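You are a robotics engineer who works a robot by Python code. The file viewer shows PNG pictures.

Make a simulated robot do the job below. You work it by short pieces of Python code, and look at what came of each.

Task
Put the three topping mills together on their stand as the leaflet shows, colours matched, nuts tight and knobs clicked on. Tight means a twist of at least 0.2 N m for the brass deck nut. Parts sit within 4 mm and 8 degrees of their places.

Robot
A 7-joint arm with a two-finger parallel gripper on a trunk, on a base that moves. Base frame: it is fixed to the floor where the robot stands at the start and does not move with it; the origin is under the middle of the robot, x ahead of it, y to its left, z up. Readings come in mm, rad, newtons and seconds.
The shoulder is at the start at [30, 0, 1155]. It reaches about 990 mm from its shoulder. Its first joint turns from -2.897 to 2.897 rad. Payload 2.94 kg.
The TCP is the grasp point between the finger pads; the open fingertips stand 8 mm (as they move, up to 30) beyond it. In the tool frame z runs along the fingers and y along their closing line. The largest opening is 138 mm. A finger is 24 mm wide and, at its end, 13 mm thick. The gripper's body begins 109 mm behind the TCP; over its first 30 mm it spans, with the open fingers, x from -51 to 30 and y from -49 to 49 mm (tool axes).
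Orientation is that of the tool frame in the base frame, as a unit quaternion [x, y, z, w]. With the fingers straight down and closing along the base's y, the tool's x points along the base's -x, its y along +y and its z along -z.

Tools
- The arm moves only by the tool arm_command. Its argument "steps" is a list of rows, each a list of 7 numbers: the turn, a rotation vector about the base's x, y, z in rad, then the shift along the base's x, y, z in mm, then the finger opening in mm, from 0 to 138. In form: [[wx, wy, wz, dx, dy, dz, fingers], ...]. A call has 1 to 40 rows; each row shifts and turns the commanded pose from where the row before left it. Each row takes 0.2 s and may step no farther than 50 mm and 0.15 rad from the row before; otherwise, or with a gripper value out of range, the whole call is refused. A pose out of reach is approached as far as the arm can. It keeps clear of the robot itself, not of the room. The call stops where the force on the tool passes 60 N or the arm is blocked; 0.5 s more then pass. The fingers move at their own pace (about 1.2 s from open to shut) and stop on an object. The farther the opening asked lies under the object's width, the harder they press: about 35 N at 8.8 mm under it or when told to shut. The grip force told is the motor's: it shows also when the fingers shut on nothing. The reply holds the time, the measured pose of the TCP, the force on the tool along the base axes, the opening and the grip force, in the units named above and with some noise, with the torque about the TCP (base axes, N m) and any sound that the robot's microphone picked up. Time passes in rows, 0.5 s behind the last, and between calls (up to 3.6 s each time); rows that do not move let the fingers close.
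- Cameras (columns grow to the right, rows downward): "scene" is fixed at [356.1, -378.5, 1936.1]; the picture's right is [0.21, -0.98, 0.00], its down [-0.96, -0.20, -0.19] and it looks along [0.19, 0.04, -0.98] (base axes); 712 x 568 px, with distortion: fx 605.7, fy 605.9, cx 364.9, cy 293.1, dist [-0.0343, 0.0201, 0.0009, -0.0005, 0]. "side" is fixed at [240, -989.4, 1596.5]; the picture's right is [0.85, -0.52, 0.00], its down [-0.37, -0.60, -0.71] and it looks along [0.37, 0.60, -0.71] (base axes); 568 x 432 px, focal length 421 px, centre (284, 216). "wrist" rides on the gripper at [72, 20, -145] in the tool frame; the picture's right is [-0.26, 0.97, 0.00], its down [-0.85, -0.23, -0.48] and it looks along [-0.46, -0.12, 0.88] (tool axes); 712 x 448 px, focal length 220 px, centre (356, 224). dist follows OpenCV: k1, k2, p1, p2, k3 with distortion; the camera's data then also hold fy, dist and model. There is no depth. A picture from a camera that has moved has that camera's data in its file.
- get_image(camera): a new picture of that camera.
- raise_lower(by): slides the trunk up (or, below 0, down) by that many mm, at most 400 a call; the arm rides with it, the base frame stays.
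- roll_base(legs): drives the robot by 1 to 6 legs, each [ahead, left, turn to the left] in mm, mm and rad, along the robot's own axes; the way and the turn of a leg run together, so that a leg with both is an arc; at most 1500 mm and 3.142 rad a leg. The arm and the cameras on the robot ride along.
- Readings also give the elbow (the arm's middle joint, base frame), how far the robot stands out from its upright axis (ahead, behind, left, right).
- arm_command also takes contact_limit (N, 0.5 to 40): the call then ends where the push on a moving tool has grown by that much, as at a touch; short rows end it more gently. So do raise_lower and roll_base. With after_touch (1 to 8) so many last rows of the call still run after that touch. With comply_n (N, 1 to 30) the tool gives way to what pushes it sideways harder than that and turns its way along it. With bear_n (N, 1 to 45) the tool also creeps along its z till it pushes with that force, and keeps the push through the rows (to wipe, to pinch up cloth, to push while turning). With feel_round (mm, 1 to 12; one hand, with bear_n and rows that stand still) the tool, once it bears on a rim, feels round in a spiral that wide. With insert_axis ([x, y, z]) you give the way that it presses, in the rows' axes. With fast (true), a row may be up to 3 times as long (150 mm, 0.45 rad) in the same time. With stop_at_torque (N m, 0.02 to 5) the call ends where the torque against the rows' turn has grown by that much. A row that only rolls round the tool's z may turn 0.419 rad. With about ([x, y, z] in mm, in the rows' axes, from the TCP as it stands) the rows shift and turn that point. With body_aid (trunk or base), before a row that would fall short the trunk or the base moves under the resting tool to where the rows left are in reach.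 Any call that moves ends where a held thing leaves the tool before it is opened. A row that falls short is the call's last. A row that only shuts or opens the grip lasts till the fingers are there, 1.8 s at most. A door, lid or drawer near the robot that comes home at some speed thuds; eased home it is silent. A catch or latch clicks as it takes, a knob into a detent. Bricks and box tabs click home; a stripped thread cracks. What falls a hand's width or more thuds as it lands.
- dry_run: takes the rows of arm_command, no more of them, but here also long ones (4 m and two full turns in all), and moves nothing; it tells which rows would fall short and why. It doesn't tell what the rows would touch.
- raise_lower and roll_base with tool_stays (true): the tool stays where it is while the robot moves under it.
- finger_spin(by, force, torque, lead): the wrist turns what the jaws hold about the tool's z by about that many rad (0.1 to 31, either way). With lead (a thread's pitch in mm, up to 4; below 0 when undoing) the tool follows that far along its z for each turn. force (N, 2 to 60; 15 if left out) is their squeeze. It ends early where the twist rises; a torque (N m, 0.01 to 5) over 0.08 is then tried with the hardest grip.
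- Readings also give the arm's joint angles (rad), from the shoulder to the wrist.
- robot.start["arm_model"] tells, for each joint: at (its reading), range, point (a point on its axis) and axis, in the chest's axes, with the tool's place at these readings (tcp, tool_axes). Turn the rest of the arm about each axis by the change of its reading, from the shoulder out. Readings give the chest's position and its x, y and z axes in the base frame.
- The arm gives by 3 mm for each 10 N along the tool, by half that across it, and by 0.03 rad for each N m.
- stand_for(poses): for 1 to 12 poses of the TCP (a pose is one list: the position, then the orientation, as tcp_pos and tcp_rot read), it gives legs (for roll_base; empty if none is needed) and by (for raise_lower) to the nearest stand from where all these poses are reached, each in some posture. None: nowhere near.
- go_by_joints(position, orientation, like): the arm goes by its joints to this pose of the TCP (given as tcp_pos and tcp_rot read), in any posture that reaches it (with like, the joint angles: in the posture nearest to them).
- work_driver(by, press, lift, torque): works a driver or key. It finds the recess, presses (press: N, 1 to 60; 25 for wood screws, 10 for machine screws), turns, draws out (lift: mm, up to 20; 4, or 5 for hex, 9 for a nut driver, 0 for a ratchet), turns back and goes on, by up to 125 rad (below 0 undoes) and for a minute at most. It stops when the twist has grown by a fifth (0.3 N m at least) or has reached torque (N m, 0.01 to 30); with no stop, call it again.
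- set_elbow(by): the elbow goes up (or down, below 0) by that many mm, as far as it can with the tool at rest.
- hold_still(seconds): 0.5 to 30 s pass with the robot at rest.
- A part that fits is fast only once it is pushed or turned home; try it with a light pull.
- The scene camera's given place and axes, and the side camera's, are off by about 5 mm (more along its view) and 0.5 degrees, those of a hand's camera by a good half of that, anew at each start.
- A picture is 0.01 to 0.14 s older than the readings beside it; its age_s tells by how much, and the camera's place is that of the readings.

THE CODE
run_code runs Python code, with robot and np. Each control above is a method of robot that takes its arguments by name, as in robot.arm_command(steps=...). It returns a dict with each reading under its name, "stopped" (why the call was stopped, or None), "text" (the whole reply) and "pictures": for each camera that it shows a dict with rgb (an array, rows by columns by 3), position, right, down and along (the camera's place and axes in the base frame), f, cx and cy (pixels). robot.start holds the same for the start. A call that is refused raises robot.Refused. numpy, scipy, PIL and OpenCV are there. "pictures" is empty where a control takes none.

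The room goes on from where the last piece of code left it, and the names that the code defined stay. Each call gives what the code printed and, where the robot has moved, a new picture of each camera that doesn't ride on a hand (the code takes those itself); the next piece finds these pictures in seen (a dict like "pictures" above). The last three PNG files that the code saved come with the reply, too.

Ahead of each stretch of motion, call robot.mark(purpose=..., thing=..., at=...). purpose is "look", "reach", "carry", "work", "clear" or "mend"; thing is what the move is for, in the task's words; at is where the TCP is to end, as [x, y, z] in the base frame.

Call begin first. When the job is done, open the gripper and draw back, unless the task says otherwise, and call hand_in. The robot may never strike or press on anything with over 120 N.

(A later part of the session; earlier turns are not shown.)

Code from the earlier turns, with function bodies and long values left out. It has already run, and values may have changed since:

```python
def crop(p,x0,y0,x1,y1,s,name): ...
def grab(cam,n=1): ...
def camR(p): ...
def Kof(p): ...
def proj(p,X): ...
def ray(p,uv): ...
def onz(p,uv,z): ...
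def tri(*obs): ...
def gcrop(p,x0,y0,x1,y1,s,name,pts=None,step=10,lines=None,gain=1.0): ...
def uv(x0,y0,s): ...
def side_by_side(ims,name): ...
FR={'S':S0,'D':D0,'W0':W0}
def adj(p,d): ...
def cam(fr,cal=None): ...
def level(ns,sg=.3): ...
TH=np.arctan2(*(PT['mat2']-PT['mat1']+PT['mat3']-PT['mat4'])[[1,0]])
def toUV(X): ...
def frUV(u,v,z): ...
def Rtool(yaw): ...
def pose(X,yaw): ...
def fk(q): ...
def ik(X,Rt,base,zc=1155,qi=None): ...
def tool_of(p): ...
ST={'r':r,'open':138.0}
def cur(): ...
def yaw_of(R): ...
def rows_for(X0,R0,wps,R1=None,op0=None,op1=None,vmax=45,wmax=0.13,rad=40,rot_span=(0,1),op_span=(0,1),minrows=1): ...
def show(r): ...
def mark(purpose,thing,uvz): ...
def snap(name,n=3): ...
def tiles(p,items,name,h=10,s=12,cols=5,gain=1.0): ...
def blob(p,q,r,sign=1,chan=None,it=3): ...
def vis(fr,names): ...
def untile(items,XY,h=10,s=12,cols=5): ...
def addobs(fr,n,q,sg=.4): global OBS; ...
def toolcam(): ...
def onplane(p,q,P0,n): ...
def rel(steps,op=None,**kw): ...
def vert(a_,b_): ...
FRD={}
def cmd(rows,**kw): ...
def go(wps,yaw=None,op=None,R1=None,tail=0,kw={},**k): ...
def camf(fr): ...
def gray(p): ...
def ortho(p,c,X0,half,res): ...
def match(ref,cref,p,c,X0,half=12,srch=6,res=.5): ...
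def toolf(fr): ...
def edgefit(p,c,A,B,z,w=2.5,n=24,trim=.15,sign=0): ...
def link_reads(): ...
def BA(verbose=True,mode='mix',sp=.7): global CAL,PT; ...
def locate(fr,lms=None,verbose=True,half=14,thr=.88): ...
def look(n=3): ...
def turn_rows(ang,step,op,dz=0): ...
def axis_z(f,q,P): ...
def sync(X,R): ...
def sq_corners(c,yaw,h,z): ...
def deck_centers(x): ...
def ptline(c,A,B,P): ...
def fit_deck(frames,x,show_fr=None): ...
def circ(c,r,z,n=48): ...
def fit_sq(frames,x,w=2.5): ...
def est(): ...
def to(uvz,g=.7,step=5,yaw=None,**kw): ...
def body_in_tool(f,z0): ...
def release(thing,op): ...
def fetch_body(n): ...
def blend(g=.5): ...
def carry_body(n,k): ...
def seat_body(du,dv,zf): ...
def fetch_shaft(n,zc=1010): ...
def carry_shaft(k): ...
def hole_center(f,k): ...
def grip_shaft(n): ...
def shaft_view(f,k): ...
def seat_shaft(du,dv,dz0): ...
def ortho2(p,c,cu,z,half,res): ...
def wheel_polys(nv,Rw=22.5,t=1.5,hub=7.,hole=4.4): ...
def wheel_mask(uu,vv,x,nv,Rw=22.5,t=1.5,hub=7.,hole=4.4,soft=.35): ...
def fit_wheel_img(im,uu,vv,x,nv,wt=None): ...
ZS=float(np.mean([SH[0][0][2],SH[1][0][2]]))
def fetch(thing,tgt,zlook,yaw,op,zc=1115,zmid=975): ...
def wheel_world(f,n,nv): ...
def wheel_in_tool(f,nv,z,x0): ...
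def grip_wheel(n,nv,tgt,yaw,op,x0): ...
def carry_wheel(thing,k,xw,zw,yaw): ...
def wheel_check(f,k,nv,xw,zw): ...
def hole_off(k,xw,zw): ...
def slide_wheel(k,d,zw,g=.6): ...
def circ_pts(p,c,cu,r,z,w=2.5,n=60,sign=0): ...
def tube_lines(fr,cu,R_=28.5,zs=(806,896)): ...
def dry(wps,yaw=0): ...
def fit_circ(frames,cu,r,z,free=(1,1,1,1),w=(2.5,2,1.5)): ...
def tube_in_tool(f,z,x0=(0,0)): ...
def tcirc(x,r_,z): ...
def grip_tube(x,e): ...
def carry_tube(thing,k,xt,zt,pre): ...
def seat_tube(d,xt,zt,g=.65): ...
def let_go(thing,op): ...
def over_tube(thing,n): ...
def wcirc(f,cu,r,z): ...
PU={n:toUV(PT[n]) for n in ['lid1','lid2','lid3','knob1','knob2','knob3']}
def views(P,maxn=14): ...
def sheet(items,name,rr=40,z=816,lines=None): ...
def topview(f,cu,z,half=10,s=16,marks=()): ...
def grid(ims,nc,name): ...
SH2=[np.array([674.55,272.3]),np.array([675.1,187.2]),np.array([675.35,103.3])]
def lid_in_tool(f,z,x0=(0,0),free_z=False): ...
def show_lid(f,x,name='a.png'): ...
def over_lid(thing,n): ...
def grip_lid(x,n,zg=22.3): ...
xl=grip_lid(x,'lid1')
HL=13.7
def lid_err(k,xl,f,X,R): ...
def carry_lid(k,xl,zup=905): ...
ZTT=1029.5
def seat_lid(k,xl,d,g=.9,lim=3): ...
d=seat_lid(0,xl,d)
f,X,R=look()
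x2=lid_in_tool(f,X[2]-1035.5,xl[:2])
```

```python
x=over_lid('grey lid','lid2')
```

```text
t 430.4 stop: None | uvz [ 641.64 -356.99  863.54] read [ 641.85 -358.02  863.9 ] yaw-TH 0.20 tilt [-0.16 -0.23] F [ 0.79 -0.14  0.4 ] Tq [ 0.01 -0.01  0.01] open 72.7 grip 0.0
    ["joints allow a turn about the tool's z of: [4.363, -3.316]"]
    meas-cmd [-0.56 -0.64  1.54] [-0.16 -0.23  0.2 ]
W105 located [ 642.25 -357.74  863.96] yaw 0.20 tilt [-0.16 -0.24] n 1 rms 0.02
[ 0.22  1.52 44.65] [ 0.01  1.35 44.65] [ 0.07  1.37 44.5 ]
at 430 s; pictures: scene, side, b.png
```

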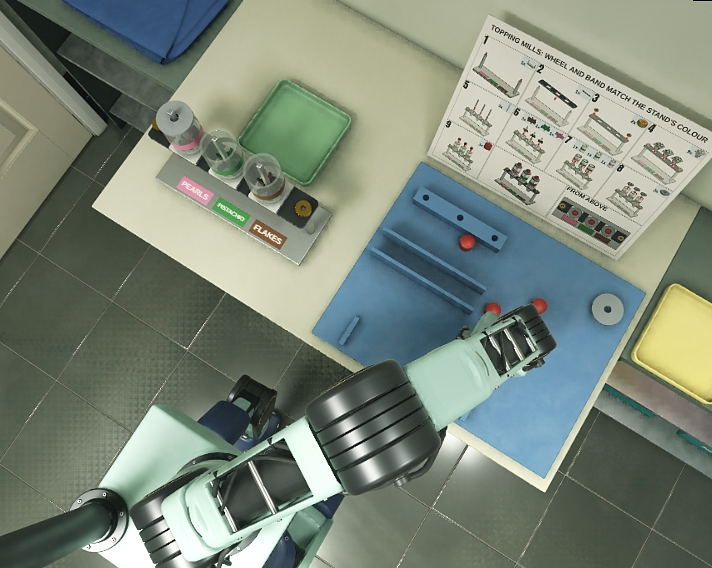

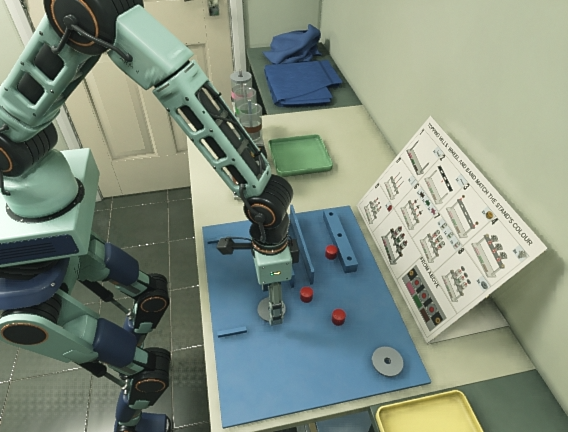

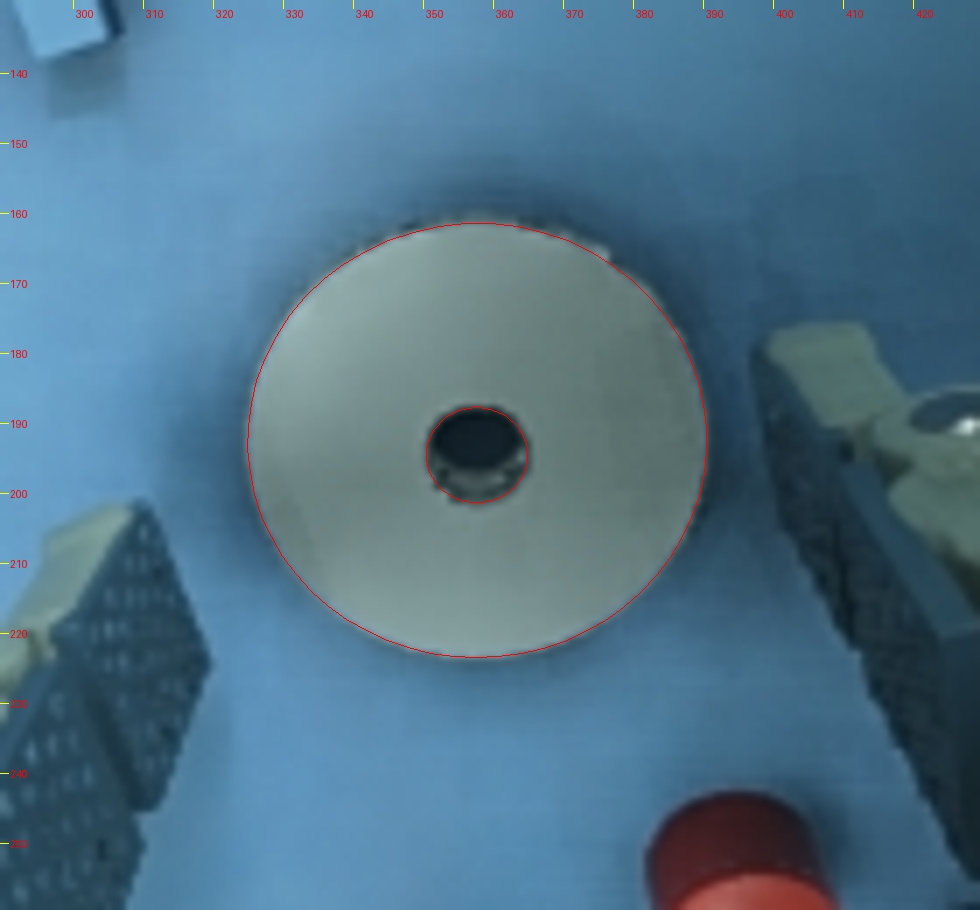

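```python
xl=grip_lid(x,'lid2',zg=22.7)
```

```text
t 431.8 stop: None | uvz [ 642.38 -357.48  842.18] read [ 642.06 -356.25  839.7 ] yaw-TH 0.16 tilt [-0.12 -0.19] F [ 0.61 -0.21  0.3 ] Tq [-0.01  0.01  0.01] open 72.7 grip 0.0
    ["joints allow a turn about the tool's z of: [4.363, -3.316]"]
    meas-cmd [ 0.08 -1.86  1.36] [-0.12 -0.19  0.16]
t 432.6 stop: None | uvz [ 642.39 -357.49  842.29] read [ 642.06 -356.25  839.8 ] yaw-TH 0.16 tilt [-0.12 -0.19] F [0.36 0.77 0.9 ] Tq [-0.01 -0.   -0.02] open 58.8 grip 20.2
    ['mean force: [0.33, -0.17, 0.29]', "joints allow a turn about the tool's z of: [4.363, -3.316]"]
    meas-cmd [ 0.08 -1.87  1.46] [-0.12 -0.19  0.16]
locate failed []
in hand [ 0.61 -0.15 21.62] [ 0.42 -0.22 22.03]
at 433 s; pictures: scene, side, a.png
```

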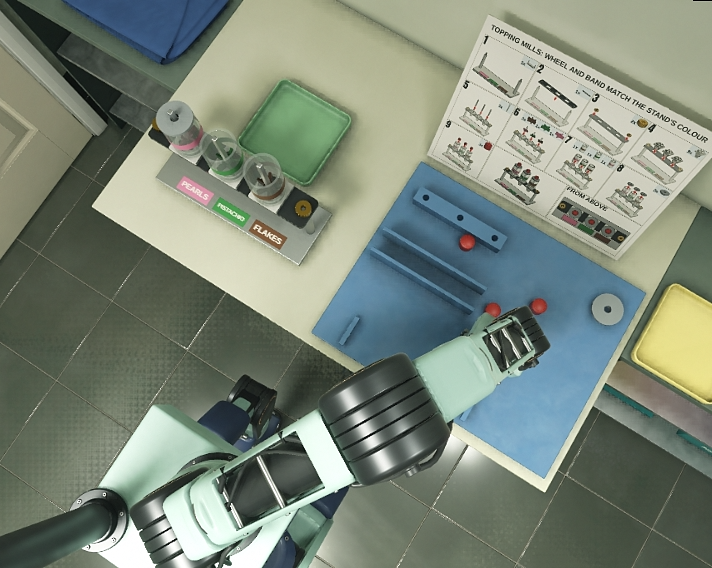

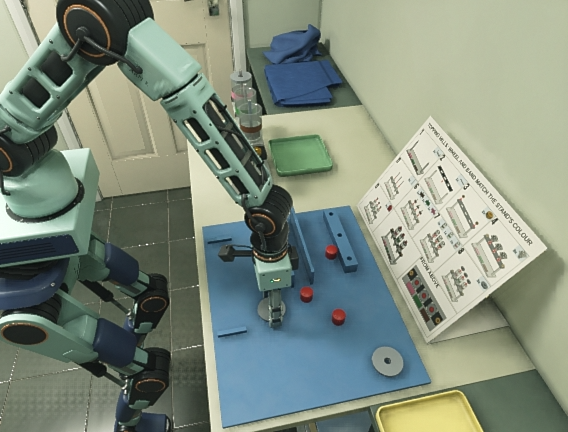

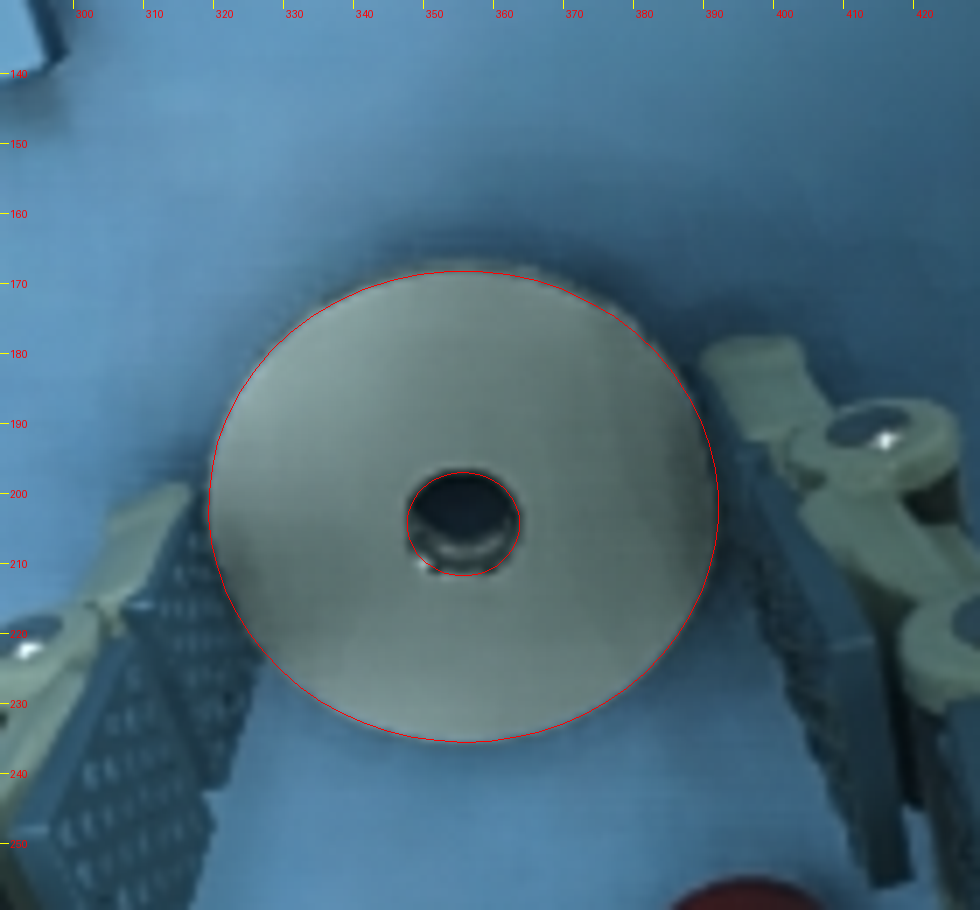

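```python
def carry_lid(k,xl,zup=905):
    u0,v0,_=toUV(ST['cmd']); tu,tv=SH2[k][0]+xl[0],SH2[k][1]-xl[1]; mark('carry','grey lid',(tu,tv,1035.5+xl[2]))
    zh=ZS+HL+xl[2]+28; zl=ZS+HL+xl[2]+2
    go([(u0,v0,zup),(tu+.1*(u0-tu),0,zh-4),(tu,tv,zh),(tu,tv,zl)],yaw=0.1,rad=[30,60,22])
    f,X,R=look(); return lid_err(k,xl,f,X,R)
d=carry_lid(1,xl)
f=ST['f']
gcrop(FR[f],380,100,520,240,7,'b.png',lines=[wcirc(f,(674.76,271.15),30,1035.5),wcirc(f,(674.76,271.15),30,1029.5)])
```

```text
t 436.8 stop: None | uvz [ 676.81  190.26 1092.47] read [ 676.94  188.82 1092.2 ] yaw-TH 0.12 tilt [0.08 0.08] F [0.53 0.3  0.1 ] Tq [-0.01 -0.04 -0.03] open 58.8 grip 19.9
    ["joints allow a turn about the tool's z of: [2.618, -4.189]"]
    meas-cmd [ 1.29  2.84 -0.22] [0.08 0.08 0.02]
W107 located [ 676.38  190.1  1092.91] yaw 0.15 tilt [0.06 0.1 ] n 10 rms 0.09
in hand [ 0.55 -0.4  22.03] shaft - hole [-0.67 -2.53] plug bottom over shaft top 2.2
at 437 s; pictures: scene, side, a.png, b.png
```

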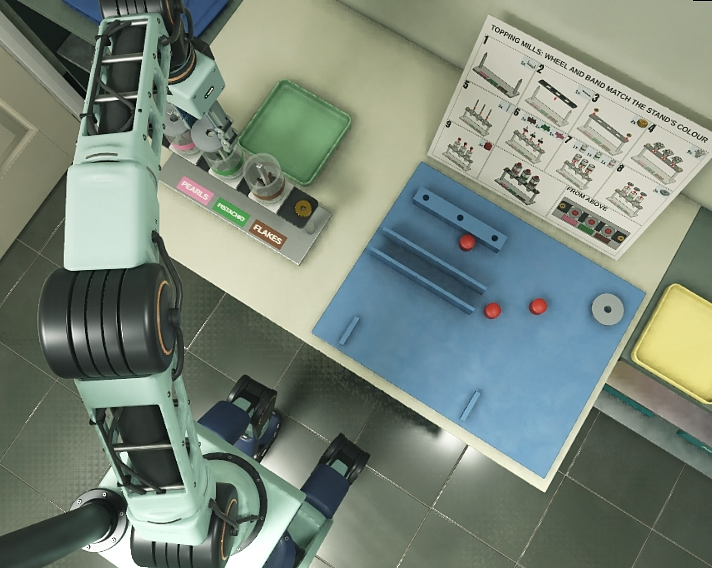

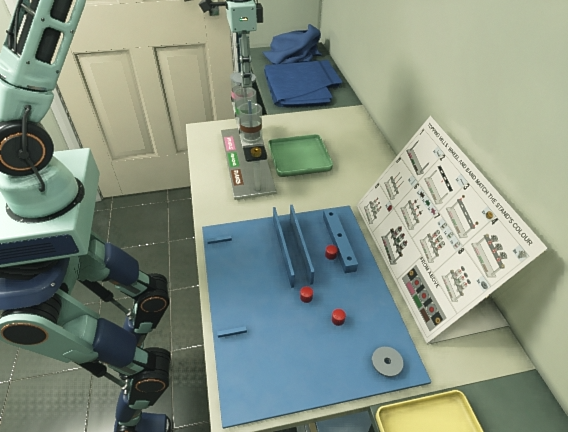

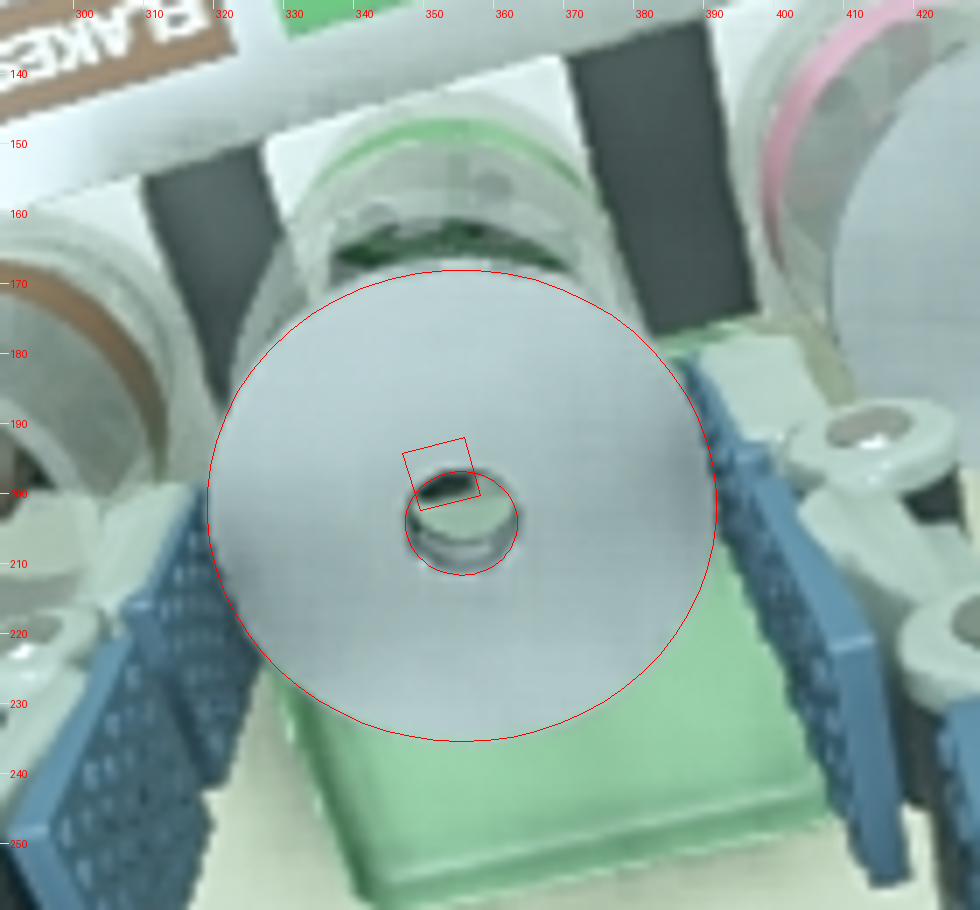

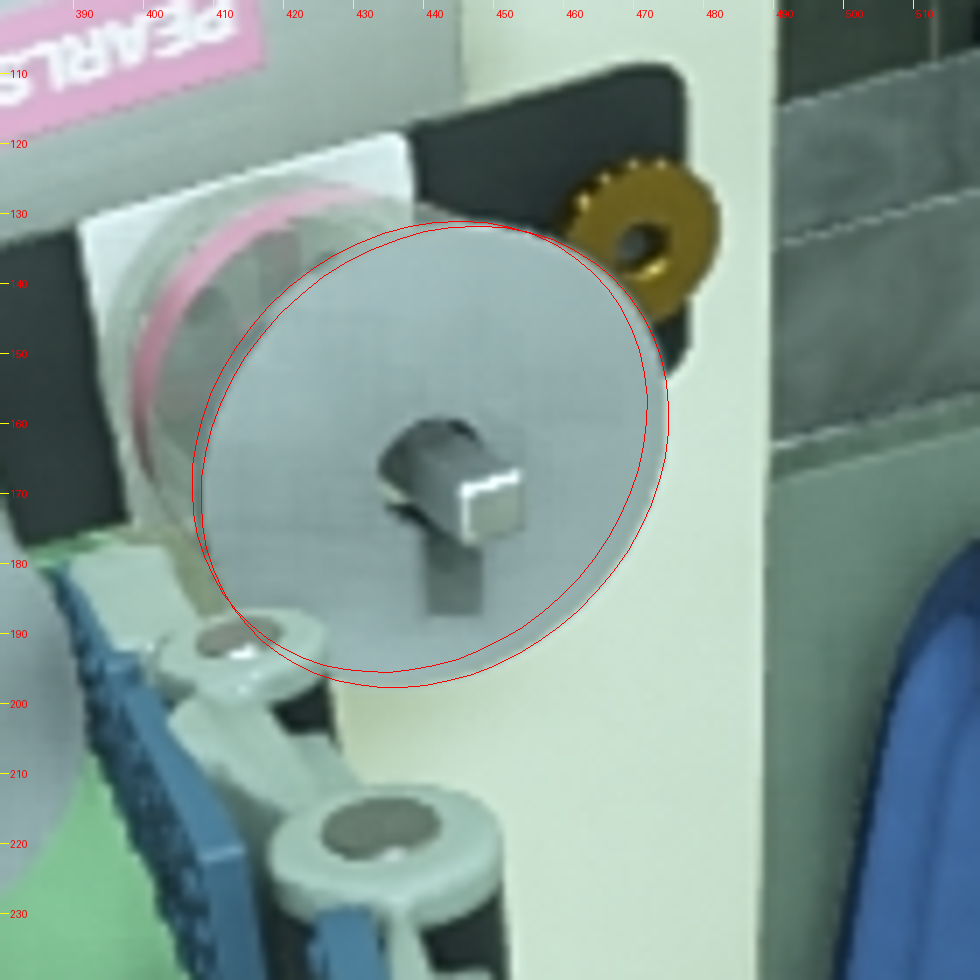

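```python
rel([(d[0]*.7,d[1]*.8,-2.5),(0,0,-2.5)],contact_limit=3)
f,X,R=look(); d=lid_err(1,xl,f,X,R)
```

```text
t 437.6 stop: None | uvz [ 677.05  187.58 1090.05] read [ 676.66  189.89 1088.2 ] yaw-TH 0.21 tilt [0.08 0.1 ] F [ 0.51 -0.24 -0.7 ] Tq [-0.01 -0.    0.02] open 58.8 grip 20.0
    ["joints allow a turn about the tool's z of: [2.618, -4.189]"]
    meas-cmd [2.   2.17 2.36] [0.08 0.1  0.11]
W108 located [ 676.26  188.13 1088.7 ] yaw 0.17 tilt [0.   0.14] n 10 rms 0.11
in hand [ 0.56 -0.39 22.03] shaft - hole [-0.53 -0.54] plug bottom over shaft top -2.0
at 438 s; pictures: scene, side, a.png
```

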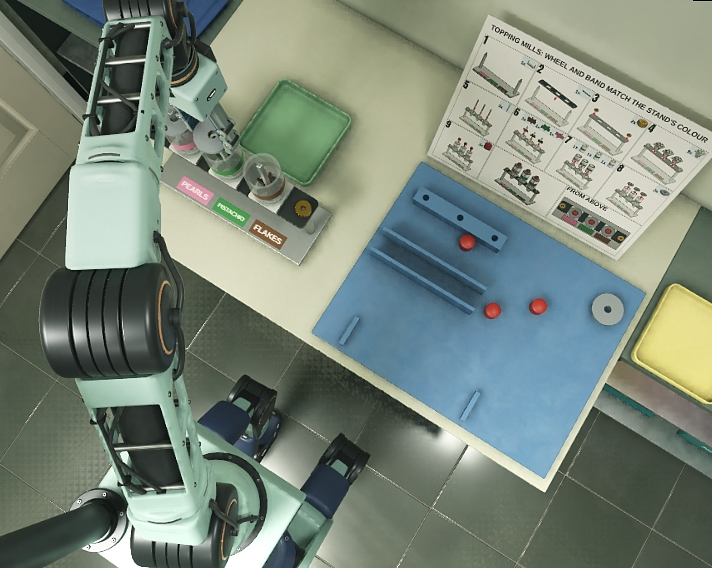

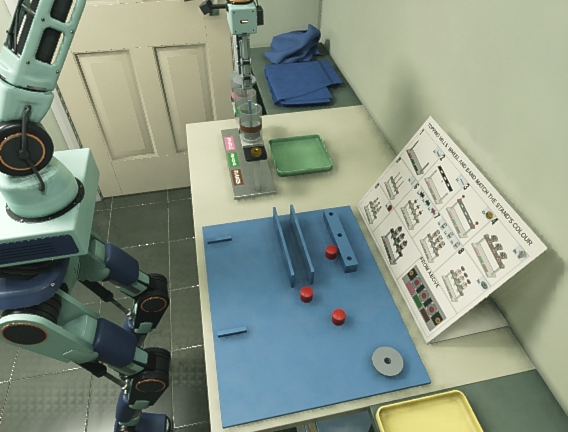

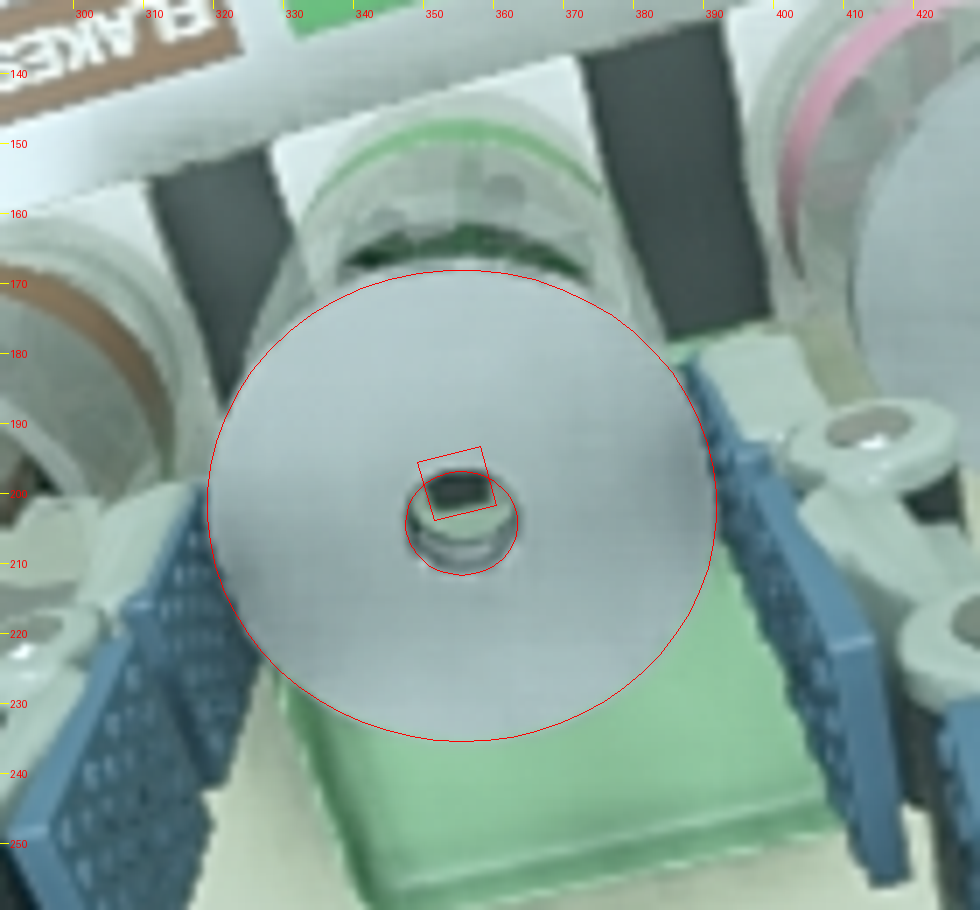

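```python
d=seat_lid(1,xl,d,g=.3)
```

```text
t 440.1 stop: stopped in row 10: the force on the tool changed by as much as was asked; the commanded pose now lies on the row's line, as far along as the tool got | uvz [ 673.76  186.42 1061.26] read [ 675.51  187.77 1059.9 ] yaw-TH 0.11 tilt [-0.09  0.13] F [-0.2   0.25 -0.1 ] Tq [0.01 0.   0.01] open 58.8 grip 20.6
    ["joints allow a turn about the tool's z of: [2.967, -4.189]", "stopped in row 10: the force on the tool changed by as much as was asked; the commanded pose now lies on the row's line, as far along as the tool got"]
    meas-cmd [0. 0. 0.] [0. 0. 0.]
W109 located [ 674.66  187.78 1059.89] yaw 0.14 tilt [-0.06  0.14] n 9 rms 0.06
in hand [ 2.4   0.26 18.77] lid top z 1041.1
in hand [ 0.43 -0.36 22.03] shaft - hole [ 0.95 -0.18] plug bottom over shaft top -30.8
at 440 s; pictures: scene, side, a.png
```

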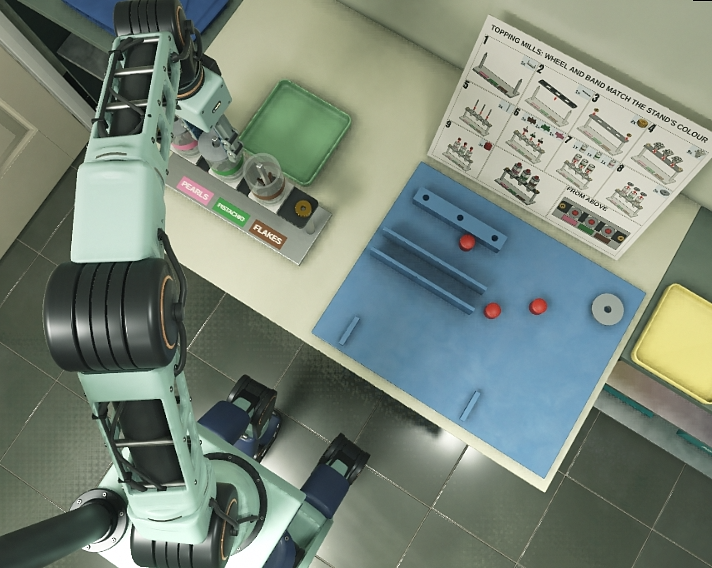

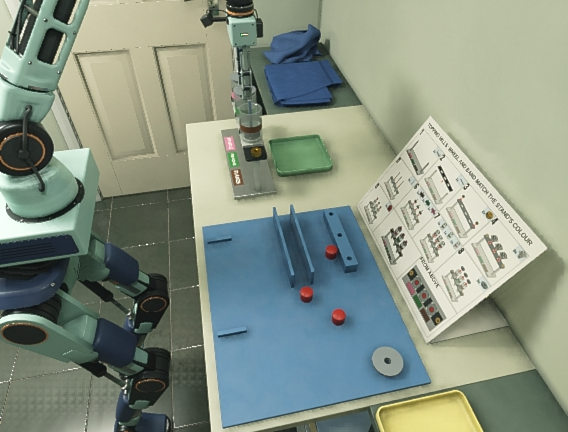

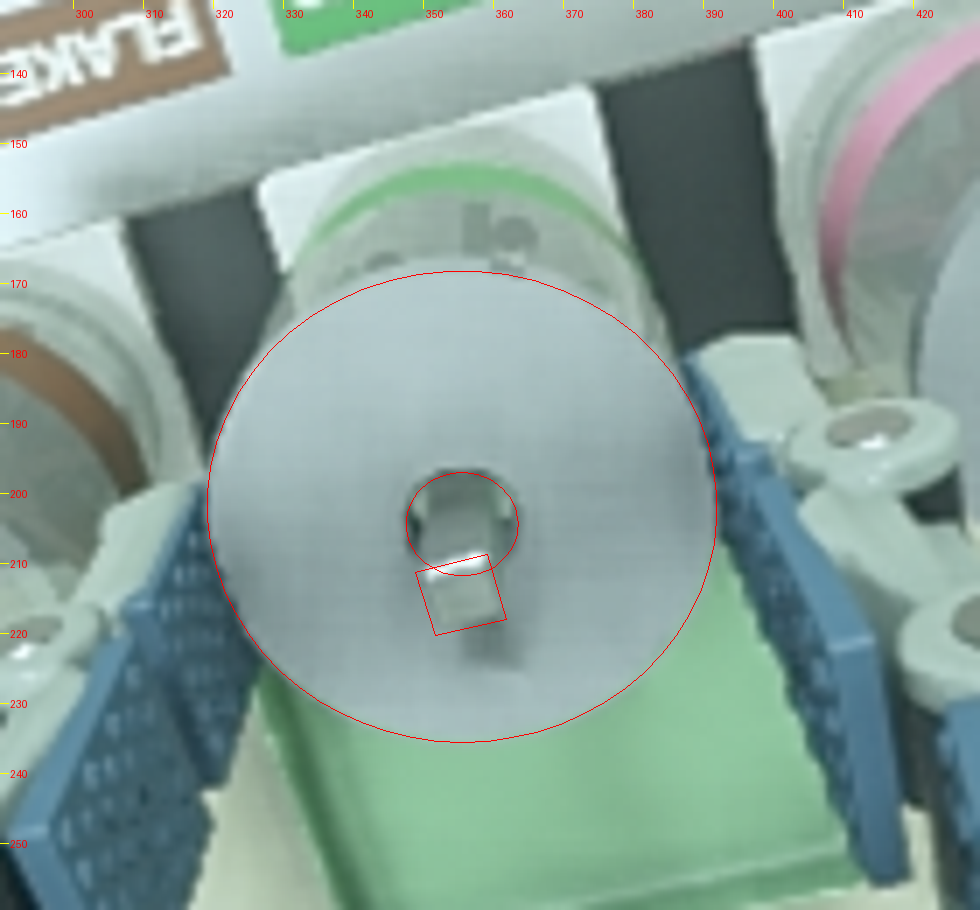

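```python
def drop_lid(xl):
    mark('clear','grey lid',toUV(ST['LX'])); est(); rel([(0,0,1)],op=68)
    f,X,R=look(); blend(.4)
    x2=lid_in_tool(f,X[2]-1035.5,xl[:2]); print(x2,toUV(X+R@x2)); show_lid(f,x2); return f,toUV(X+R@x2)
fL1,LC1=drop_lid(xl)
print(ST['r']['text'])
```

```text
t 440.6 stop: None | uvz [ 674.28  184.88 1061.11] read [ 675.06  186.65 1060.6 ] yaw-TH 0.19 tilt [0.04 0.22] F [ 0.53  0.3  -0.7 ] Tq [ 0.   -0.01  0.  ] open 67.9 grip 0.0
    ["joints allow a turn about the tool's z of: [2.967, -4.189]"]
    meas-cmd [-0.38 -2.9   0.22] [0.1  0.09 0.05]
W110 located [ 675.44  186.22 1060.95] yaw 0.18 tilt [0.02 0.19] n 10 rms 0.06
[ 1.05  0.07 25.45] [ 674.3  186.3 1035.5]
time: 440.6
tcp_pos: [698.3, -54.1, 1060.6]
tcp_rot: [0.171, 0.985, 0.001, -0.001]
ft_force: [0.6, 0.1, -0.7]
torque: [0.0, -0.01, 0.0]
opening: 67.9
grip_force: 0.0
joint angles: [-0.459, 0.56, 0.183, 1.429, -0.103, 1.166, 0.654]
elbow: [379.7, -155.1, 1440.1]
joints allow a turn about the tool's z of: [2.967, -4.189]
trunk travel left (down, up): [-373.0, 80.0]
robot x, y, heading: [132.2, -175.0, -0.344]
stands out: [542.0, 283.0, 361.0, 283.0]
chest position: [133.7, -175.1, 1153.8]
chest axes: [[0.9409, -0.3387, 0.0], [0.3387, 0.9409, 0.0], [0.0, 0.0, 1.0]]
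at 441 s; pictures: scene, side, a.png
```

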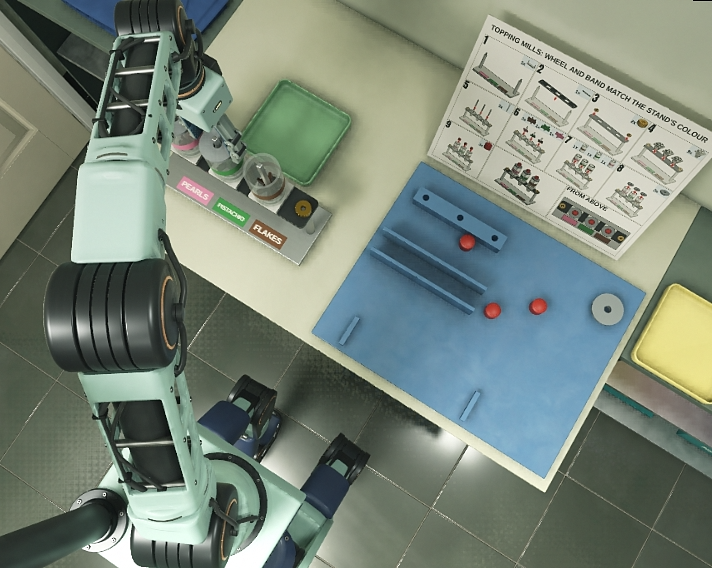

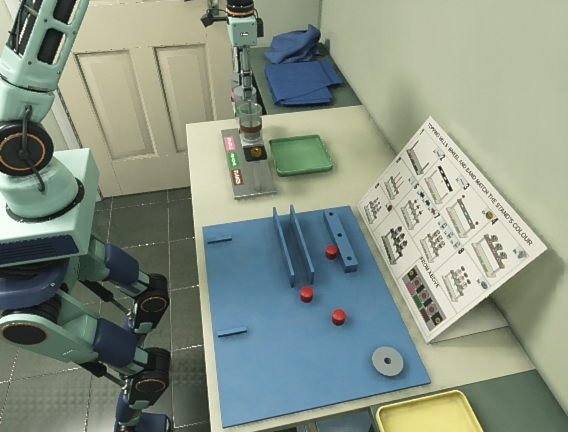

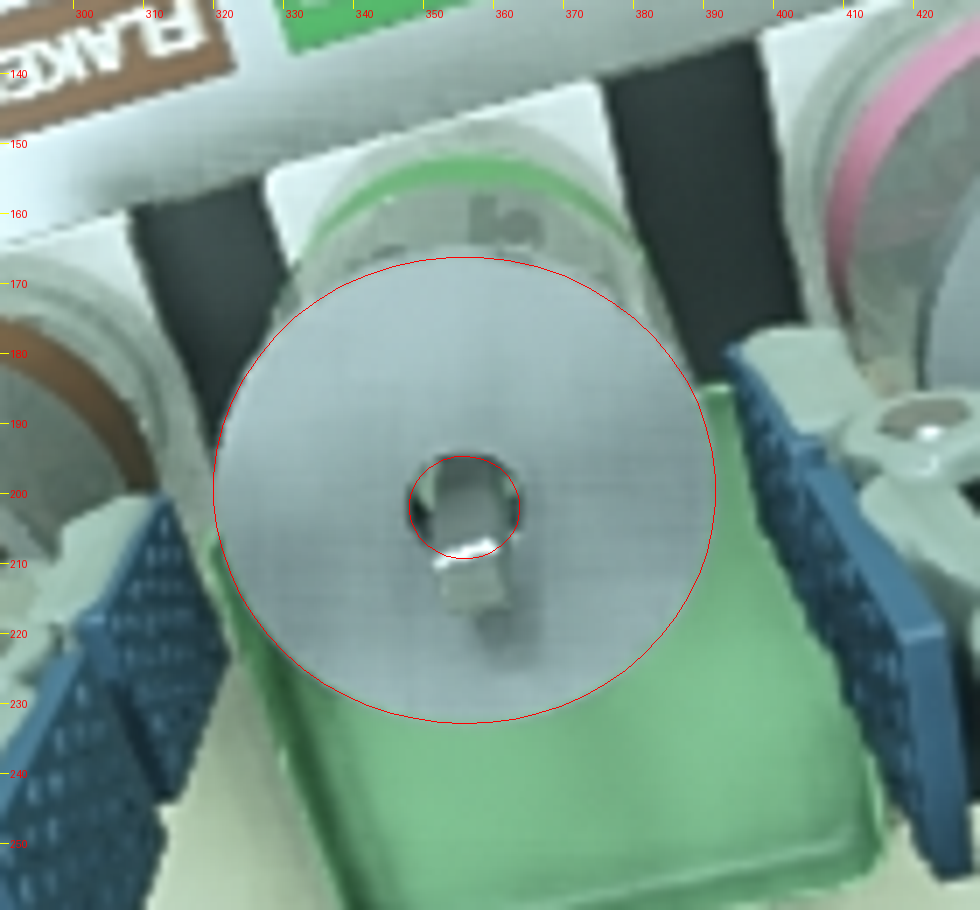

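```python
q=[float(v) for v in Rtool(TH).as_quat()]
poses=[[float(v) for v in frUV(*p)]+q for p in [(841.6,-517.5,842),(841.6,-517.5,930),(675,272,1115),(675,272,1075),(811,-229.6,840),(675,103,1120)]]
r=robot.stand_for(poses=poses); print(r['text'])
```

```text
legs: [[150.0, -75.0, 0.0]]
by: 0.0
at 441 s; pictures: scene, side
```

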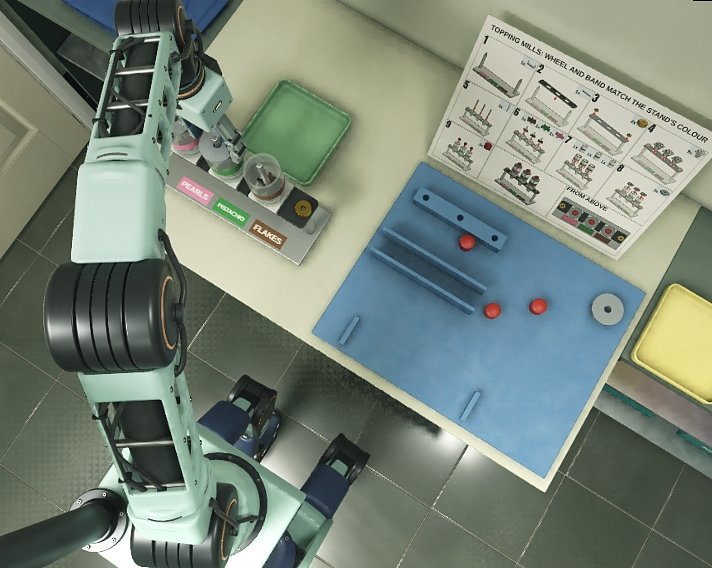

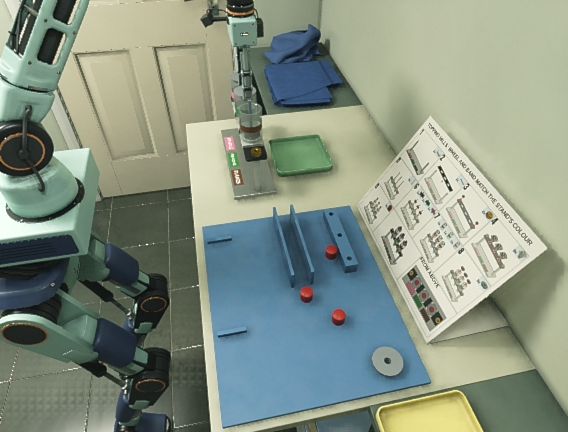

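```python
for sh in [(11,-84),(0,-84),(11,-70),(11,-100)]:
    S=lambda p:(p[0]-sh[0],p[1]-sh[1],p[2])
    print(sh)
    print(' lid3',dry([(675,186,1120),(720,-100,1060),S((841.6,-517.5,930)),S((841.6,-517.5,842))]).replace('\n',' | ')[:300])
    print(' knob',dry([(675,186,1120),S((675,272,1118)),S((675,272,1070))]).replace('\n',' | ')[:300])
```

```text
(11, -84)
 lid3 every row is in reach
 knob every row is in reach
(0, -84)
 lid3 every row is in reach
 knob every row is in reach
(11, -70)
 lid3 every row is in reach
 knob every row is in reach
(11, -100)
 lid3 every row is in reach
 knob every row is in reach
at 441 s; pictures: scene, side
```

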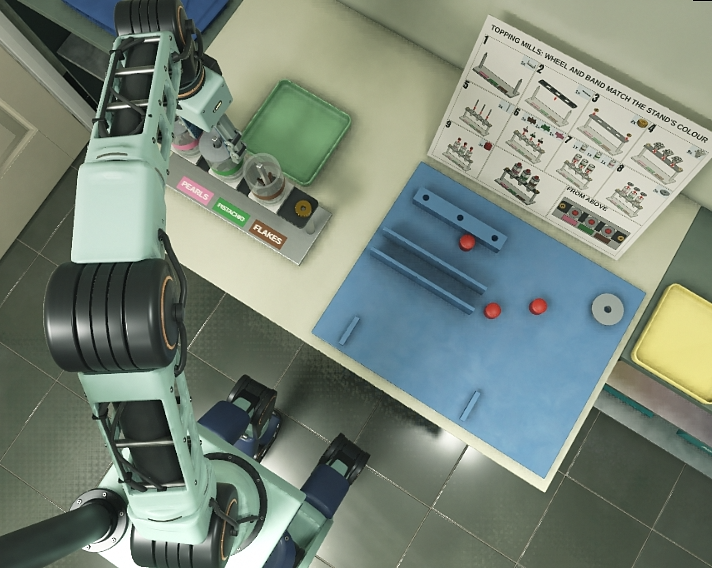

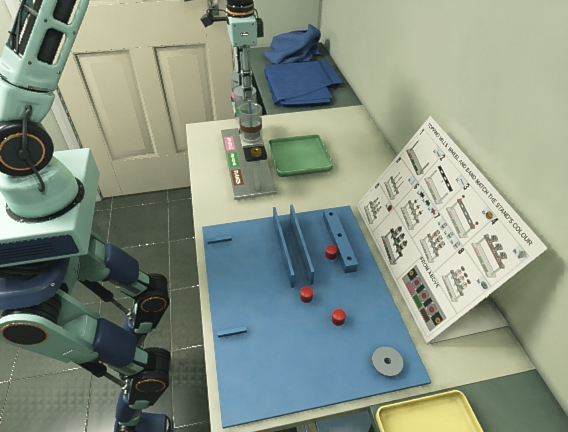

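```python
mark('reach','grey lid',(841.6,-517.5,842))
u0,v0,_=toUV(ST['cmd'])
go([(u0,v0,1118),(690,70,1114)],yaw=0,op=73,rad=[25],op_span=(.3,.9))
f,X,R=look(); print(FRD[f][:3],FRD[f][3:]*1000); X0=X.copy(); c0=ST['cmd'].copy()
r=robot.roll_base(legs=[[10,-82,0]]); show(r); print(r['text'])
f,X,R=look(); print(FRD[f][:3],FRD[f][3:]*1000, toUV(X-X0))
```

```text
t 442.1 stop: None | uvz [ 690.88   66.84 1115.53] read [ 691.17   66.57 1114.1 ] yaw-TH -0.26 tilt [ 0.16 -0.07] F [0.19 0.07 0.  ] Tq [ 0.01 -0.02  0.  ] open 72.6 grip 0.2
    ["joints allow a turn about the tool's z of: [2.793, -4.189]"]
    meas-cmd [ 0.88 -3.16  1.53] [ 0.16 -0.07 -0.26]
W111 located [ 691.61   67.25 1114.81] yaw -0.27 tilt [ 0.22 -0.08] n 9 rms 0.15
[0.46 0.2  0.92] [-0.13 -0.84 -0.59]
t 443.3 stop: None | uvz [ 701.94  -18.99 1114.15] read [ 701.57  -19.52 1115.3 ] yaw-TH -0.45 tilt [ 0.29 -0.05] F [ 0.14 -0.69 -0.4 ] Tq [ 0.04  0.05 -0.02] open 72.6 grip 0.2
time: 443.3
tcp_pos: [653.1, -257.0, 1115.3]
tcp_rot: [0.177, 0.984, 0.001, 0.0]
ft_force: [-0.1, -0.7, -0.4]
torque: [0.05, 0.03, -0.02]
opening: 72.6
grip_force: 0.2
joint angles: [-0.262, 0.398, 0.145, 1.522, -0.058, 1.225, 0.421]
elbow: [314.1, -274.8, 1469.0]
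trunk travel left (down, up): [-373.0, 80.0]
robot x, y, heading: [114.6, -256.4, -0.346]
stands out: [558.0, 283.0, 283.0, 283.0]
chest position: [114.9, -256.8, 1153.6]
chest axes: [[0.9403, -0.3405, -0.0001], [0.3405, 0.9403, 0.001], [-0.0002, -0.0009, 1.0]]
W112 located [ 701.69  -18.07 1114.67] yaw -0.43 tilt [ 0.27 -0.06] n 7 rms 0.13
[ 0.84 -0.24 -0.69] [0.39 0.13 0.49] [ 10.08 -85.33  -0.14]
at 443 s; pictures: scene, side
```

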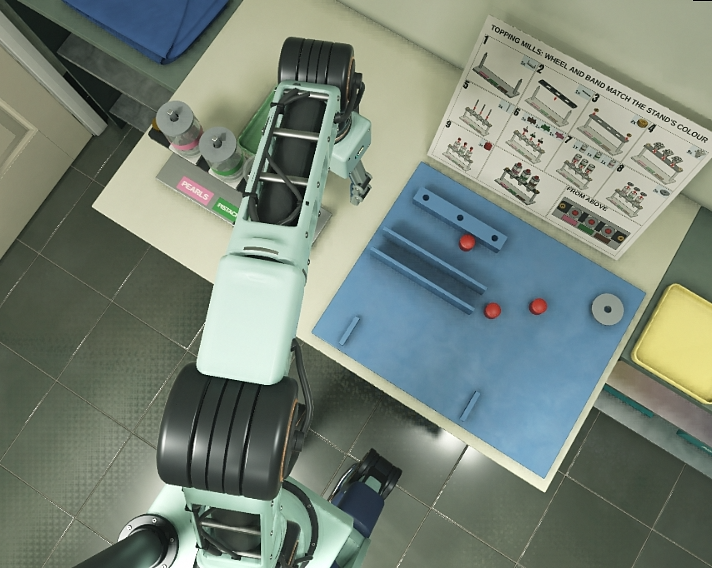

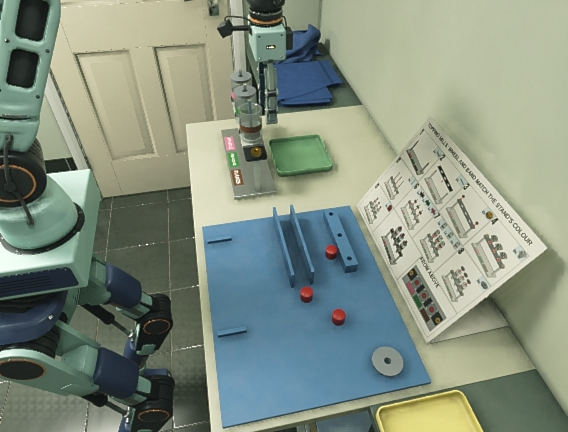

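```python
est(); ST['cmd']=ST['cmd']+frUV(-.7,2,0)
t=PU['lid3']
go([(t[0],t[1],935),(t[0],t[1],862)],yaw=0,op=73,rad=[40])
f,X,R=look()
e=R.T@(frUV(*t)-X); x=lid_in_tool(f,e[2],e[:2]); print(e,x,lid_in_tool(f,e[2],e[:2],True)); show_lid(f,x,'b.png')
```

```text
t 447.1 stop: None | uvz [ 839.75 -520.57  861.05] read [ 841.25 -520.91  859.8 ] yaw-TH 0.24 tilt [-0.06  0.14] F [ 1.02 -0.48 -0.7 ] Tq [ 0.04  0.01 -0.03] open 72.6 grip 0.1
    ["joints allow a turn about the tool's z of: [3.665, -2.618]"]
    meas-cmd [-1.89 -3.06 -0.95] [-0.06  0.14  0.24]
locate failed []
[-1.17  3.28 41.06] [-1.41  3.   41.06] [-1.37  3.01 40.95]
at 447 s; pictures: scene, side, b.png
```

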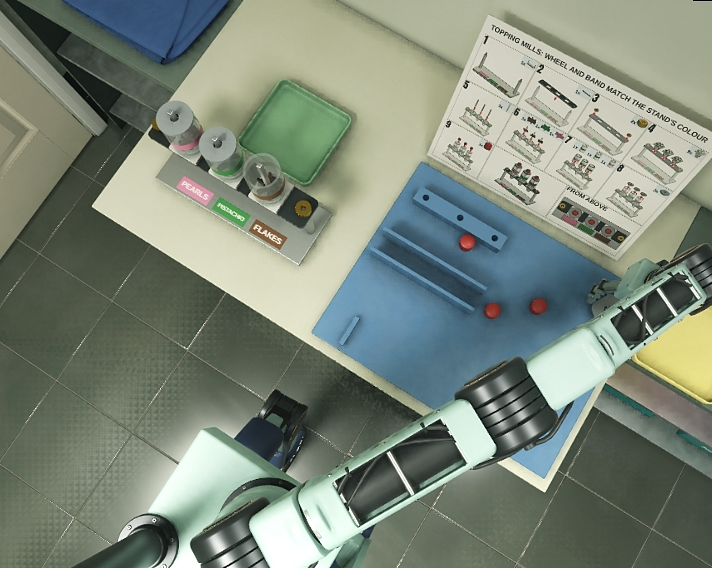

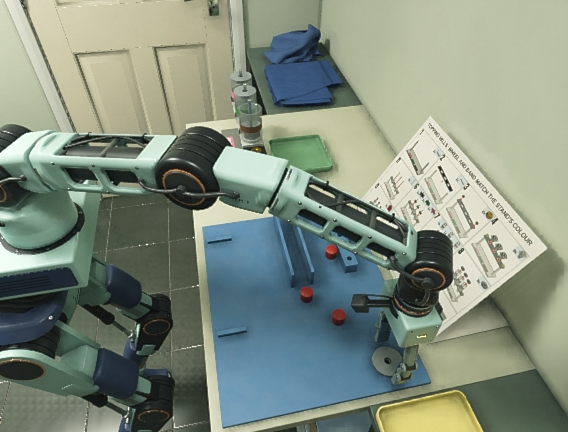

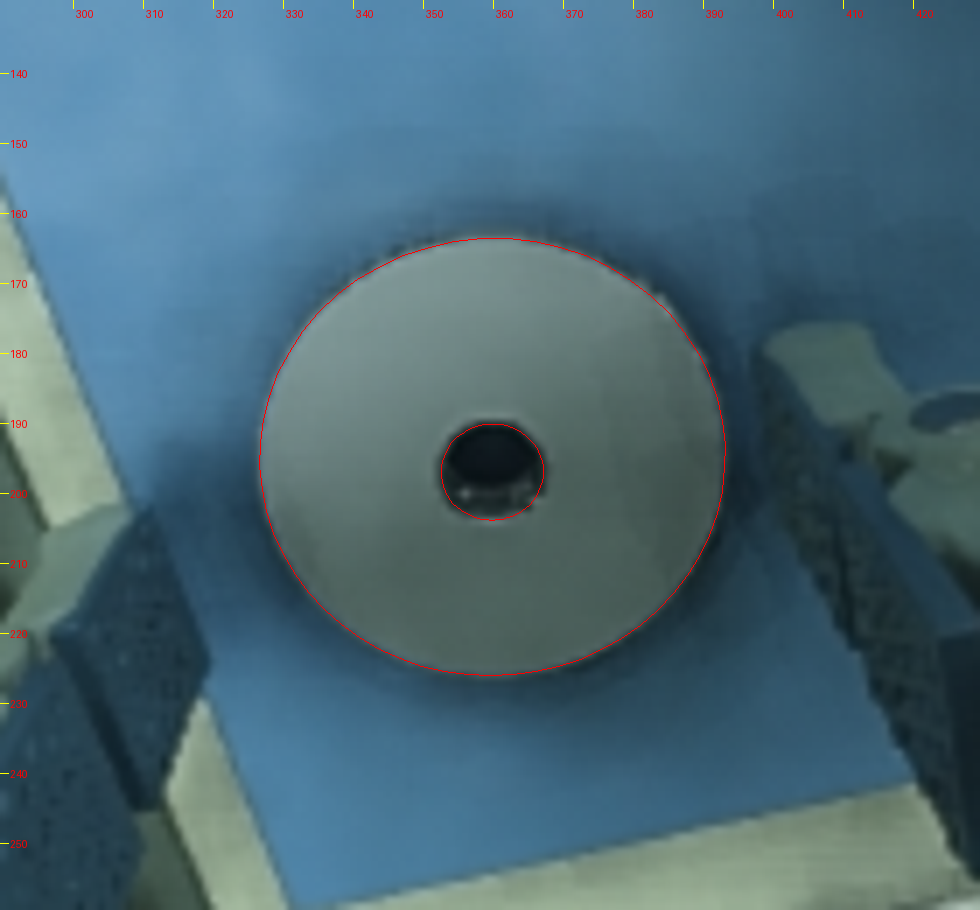

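```python
xl=grip_lid(x,'lid3',zg=23.0)
```

```text
t 448.3 stop: None | uvz [ 843.07 -517.21  845.41] read [ 843.42 -518.1   843.7 ] yaw-TH 0.16 tilt [-0.05  0.  ] F [-1.   0.7  0.2] Tq [-0.01  0.01 -0.02] open 72.6 grip 0.1
    ["joints allow a turn about the tool's z of: [3.665, -2.618]"]
    meas-cmd [ 0.66 -1.48  2.14] [-0.05  0.    0.16]
t 449.5 stop: None | uvz [ 843.01 -517.31  845.44] read [ 843.36 -518.23  843.7 ] yaw-TH 0.15 tilt [-0.07 -0.01] F [-0.9   0.42 -0.1 ] Tq [ 0.   -0.01 -0.01] open 59.1 grip 21.1
    ['mean force: [-0.02, 0.1, -0.07]', "joints allow a turn about the tool's z of: [3.665, -2.618]"]
    meas-cmd [ 0.59 -1.58  2.16] [-0.07 -0.01  0.15]
locate failed []
in hand [ 0.97 -0.25 25.18] [ 1.17 -0.2  24.66]
at 450 s; pictures: scene, side, a.png
```

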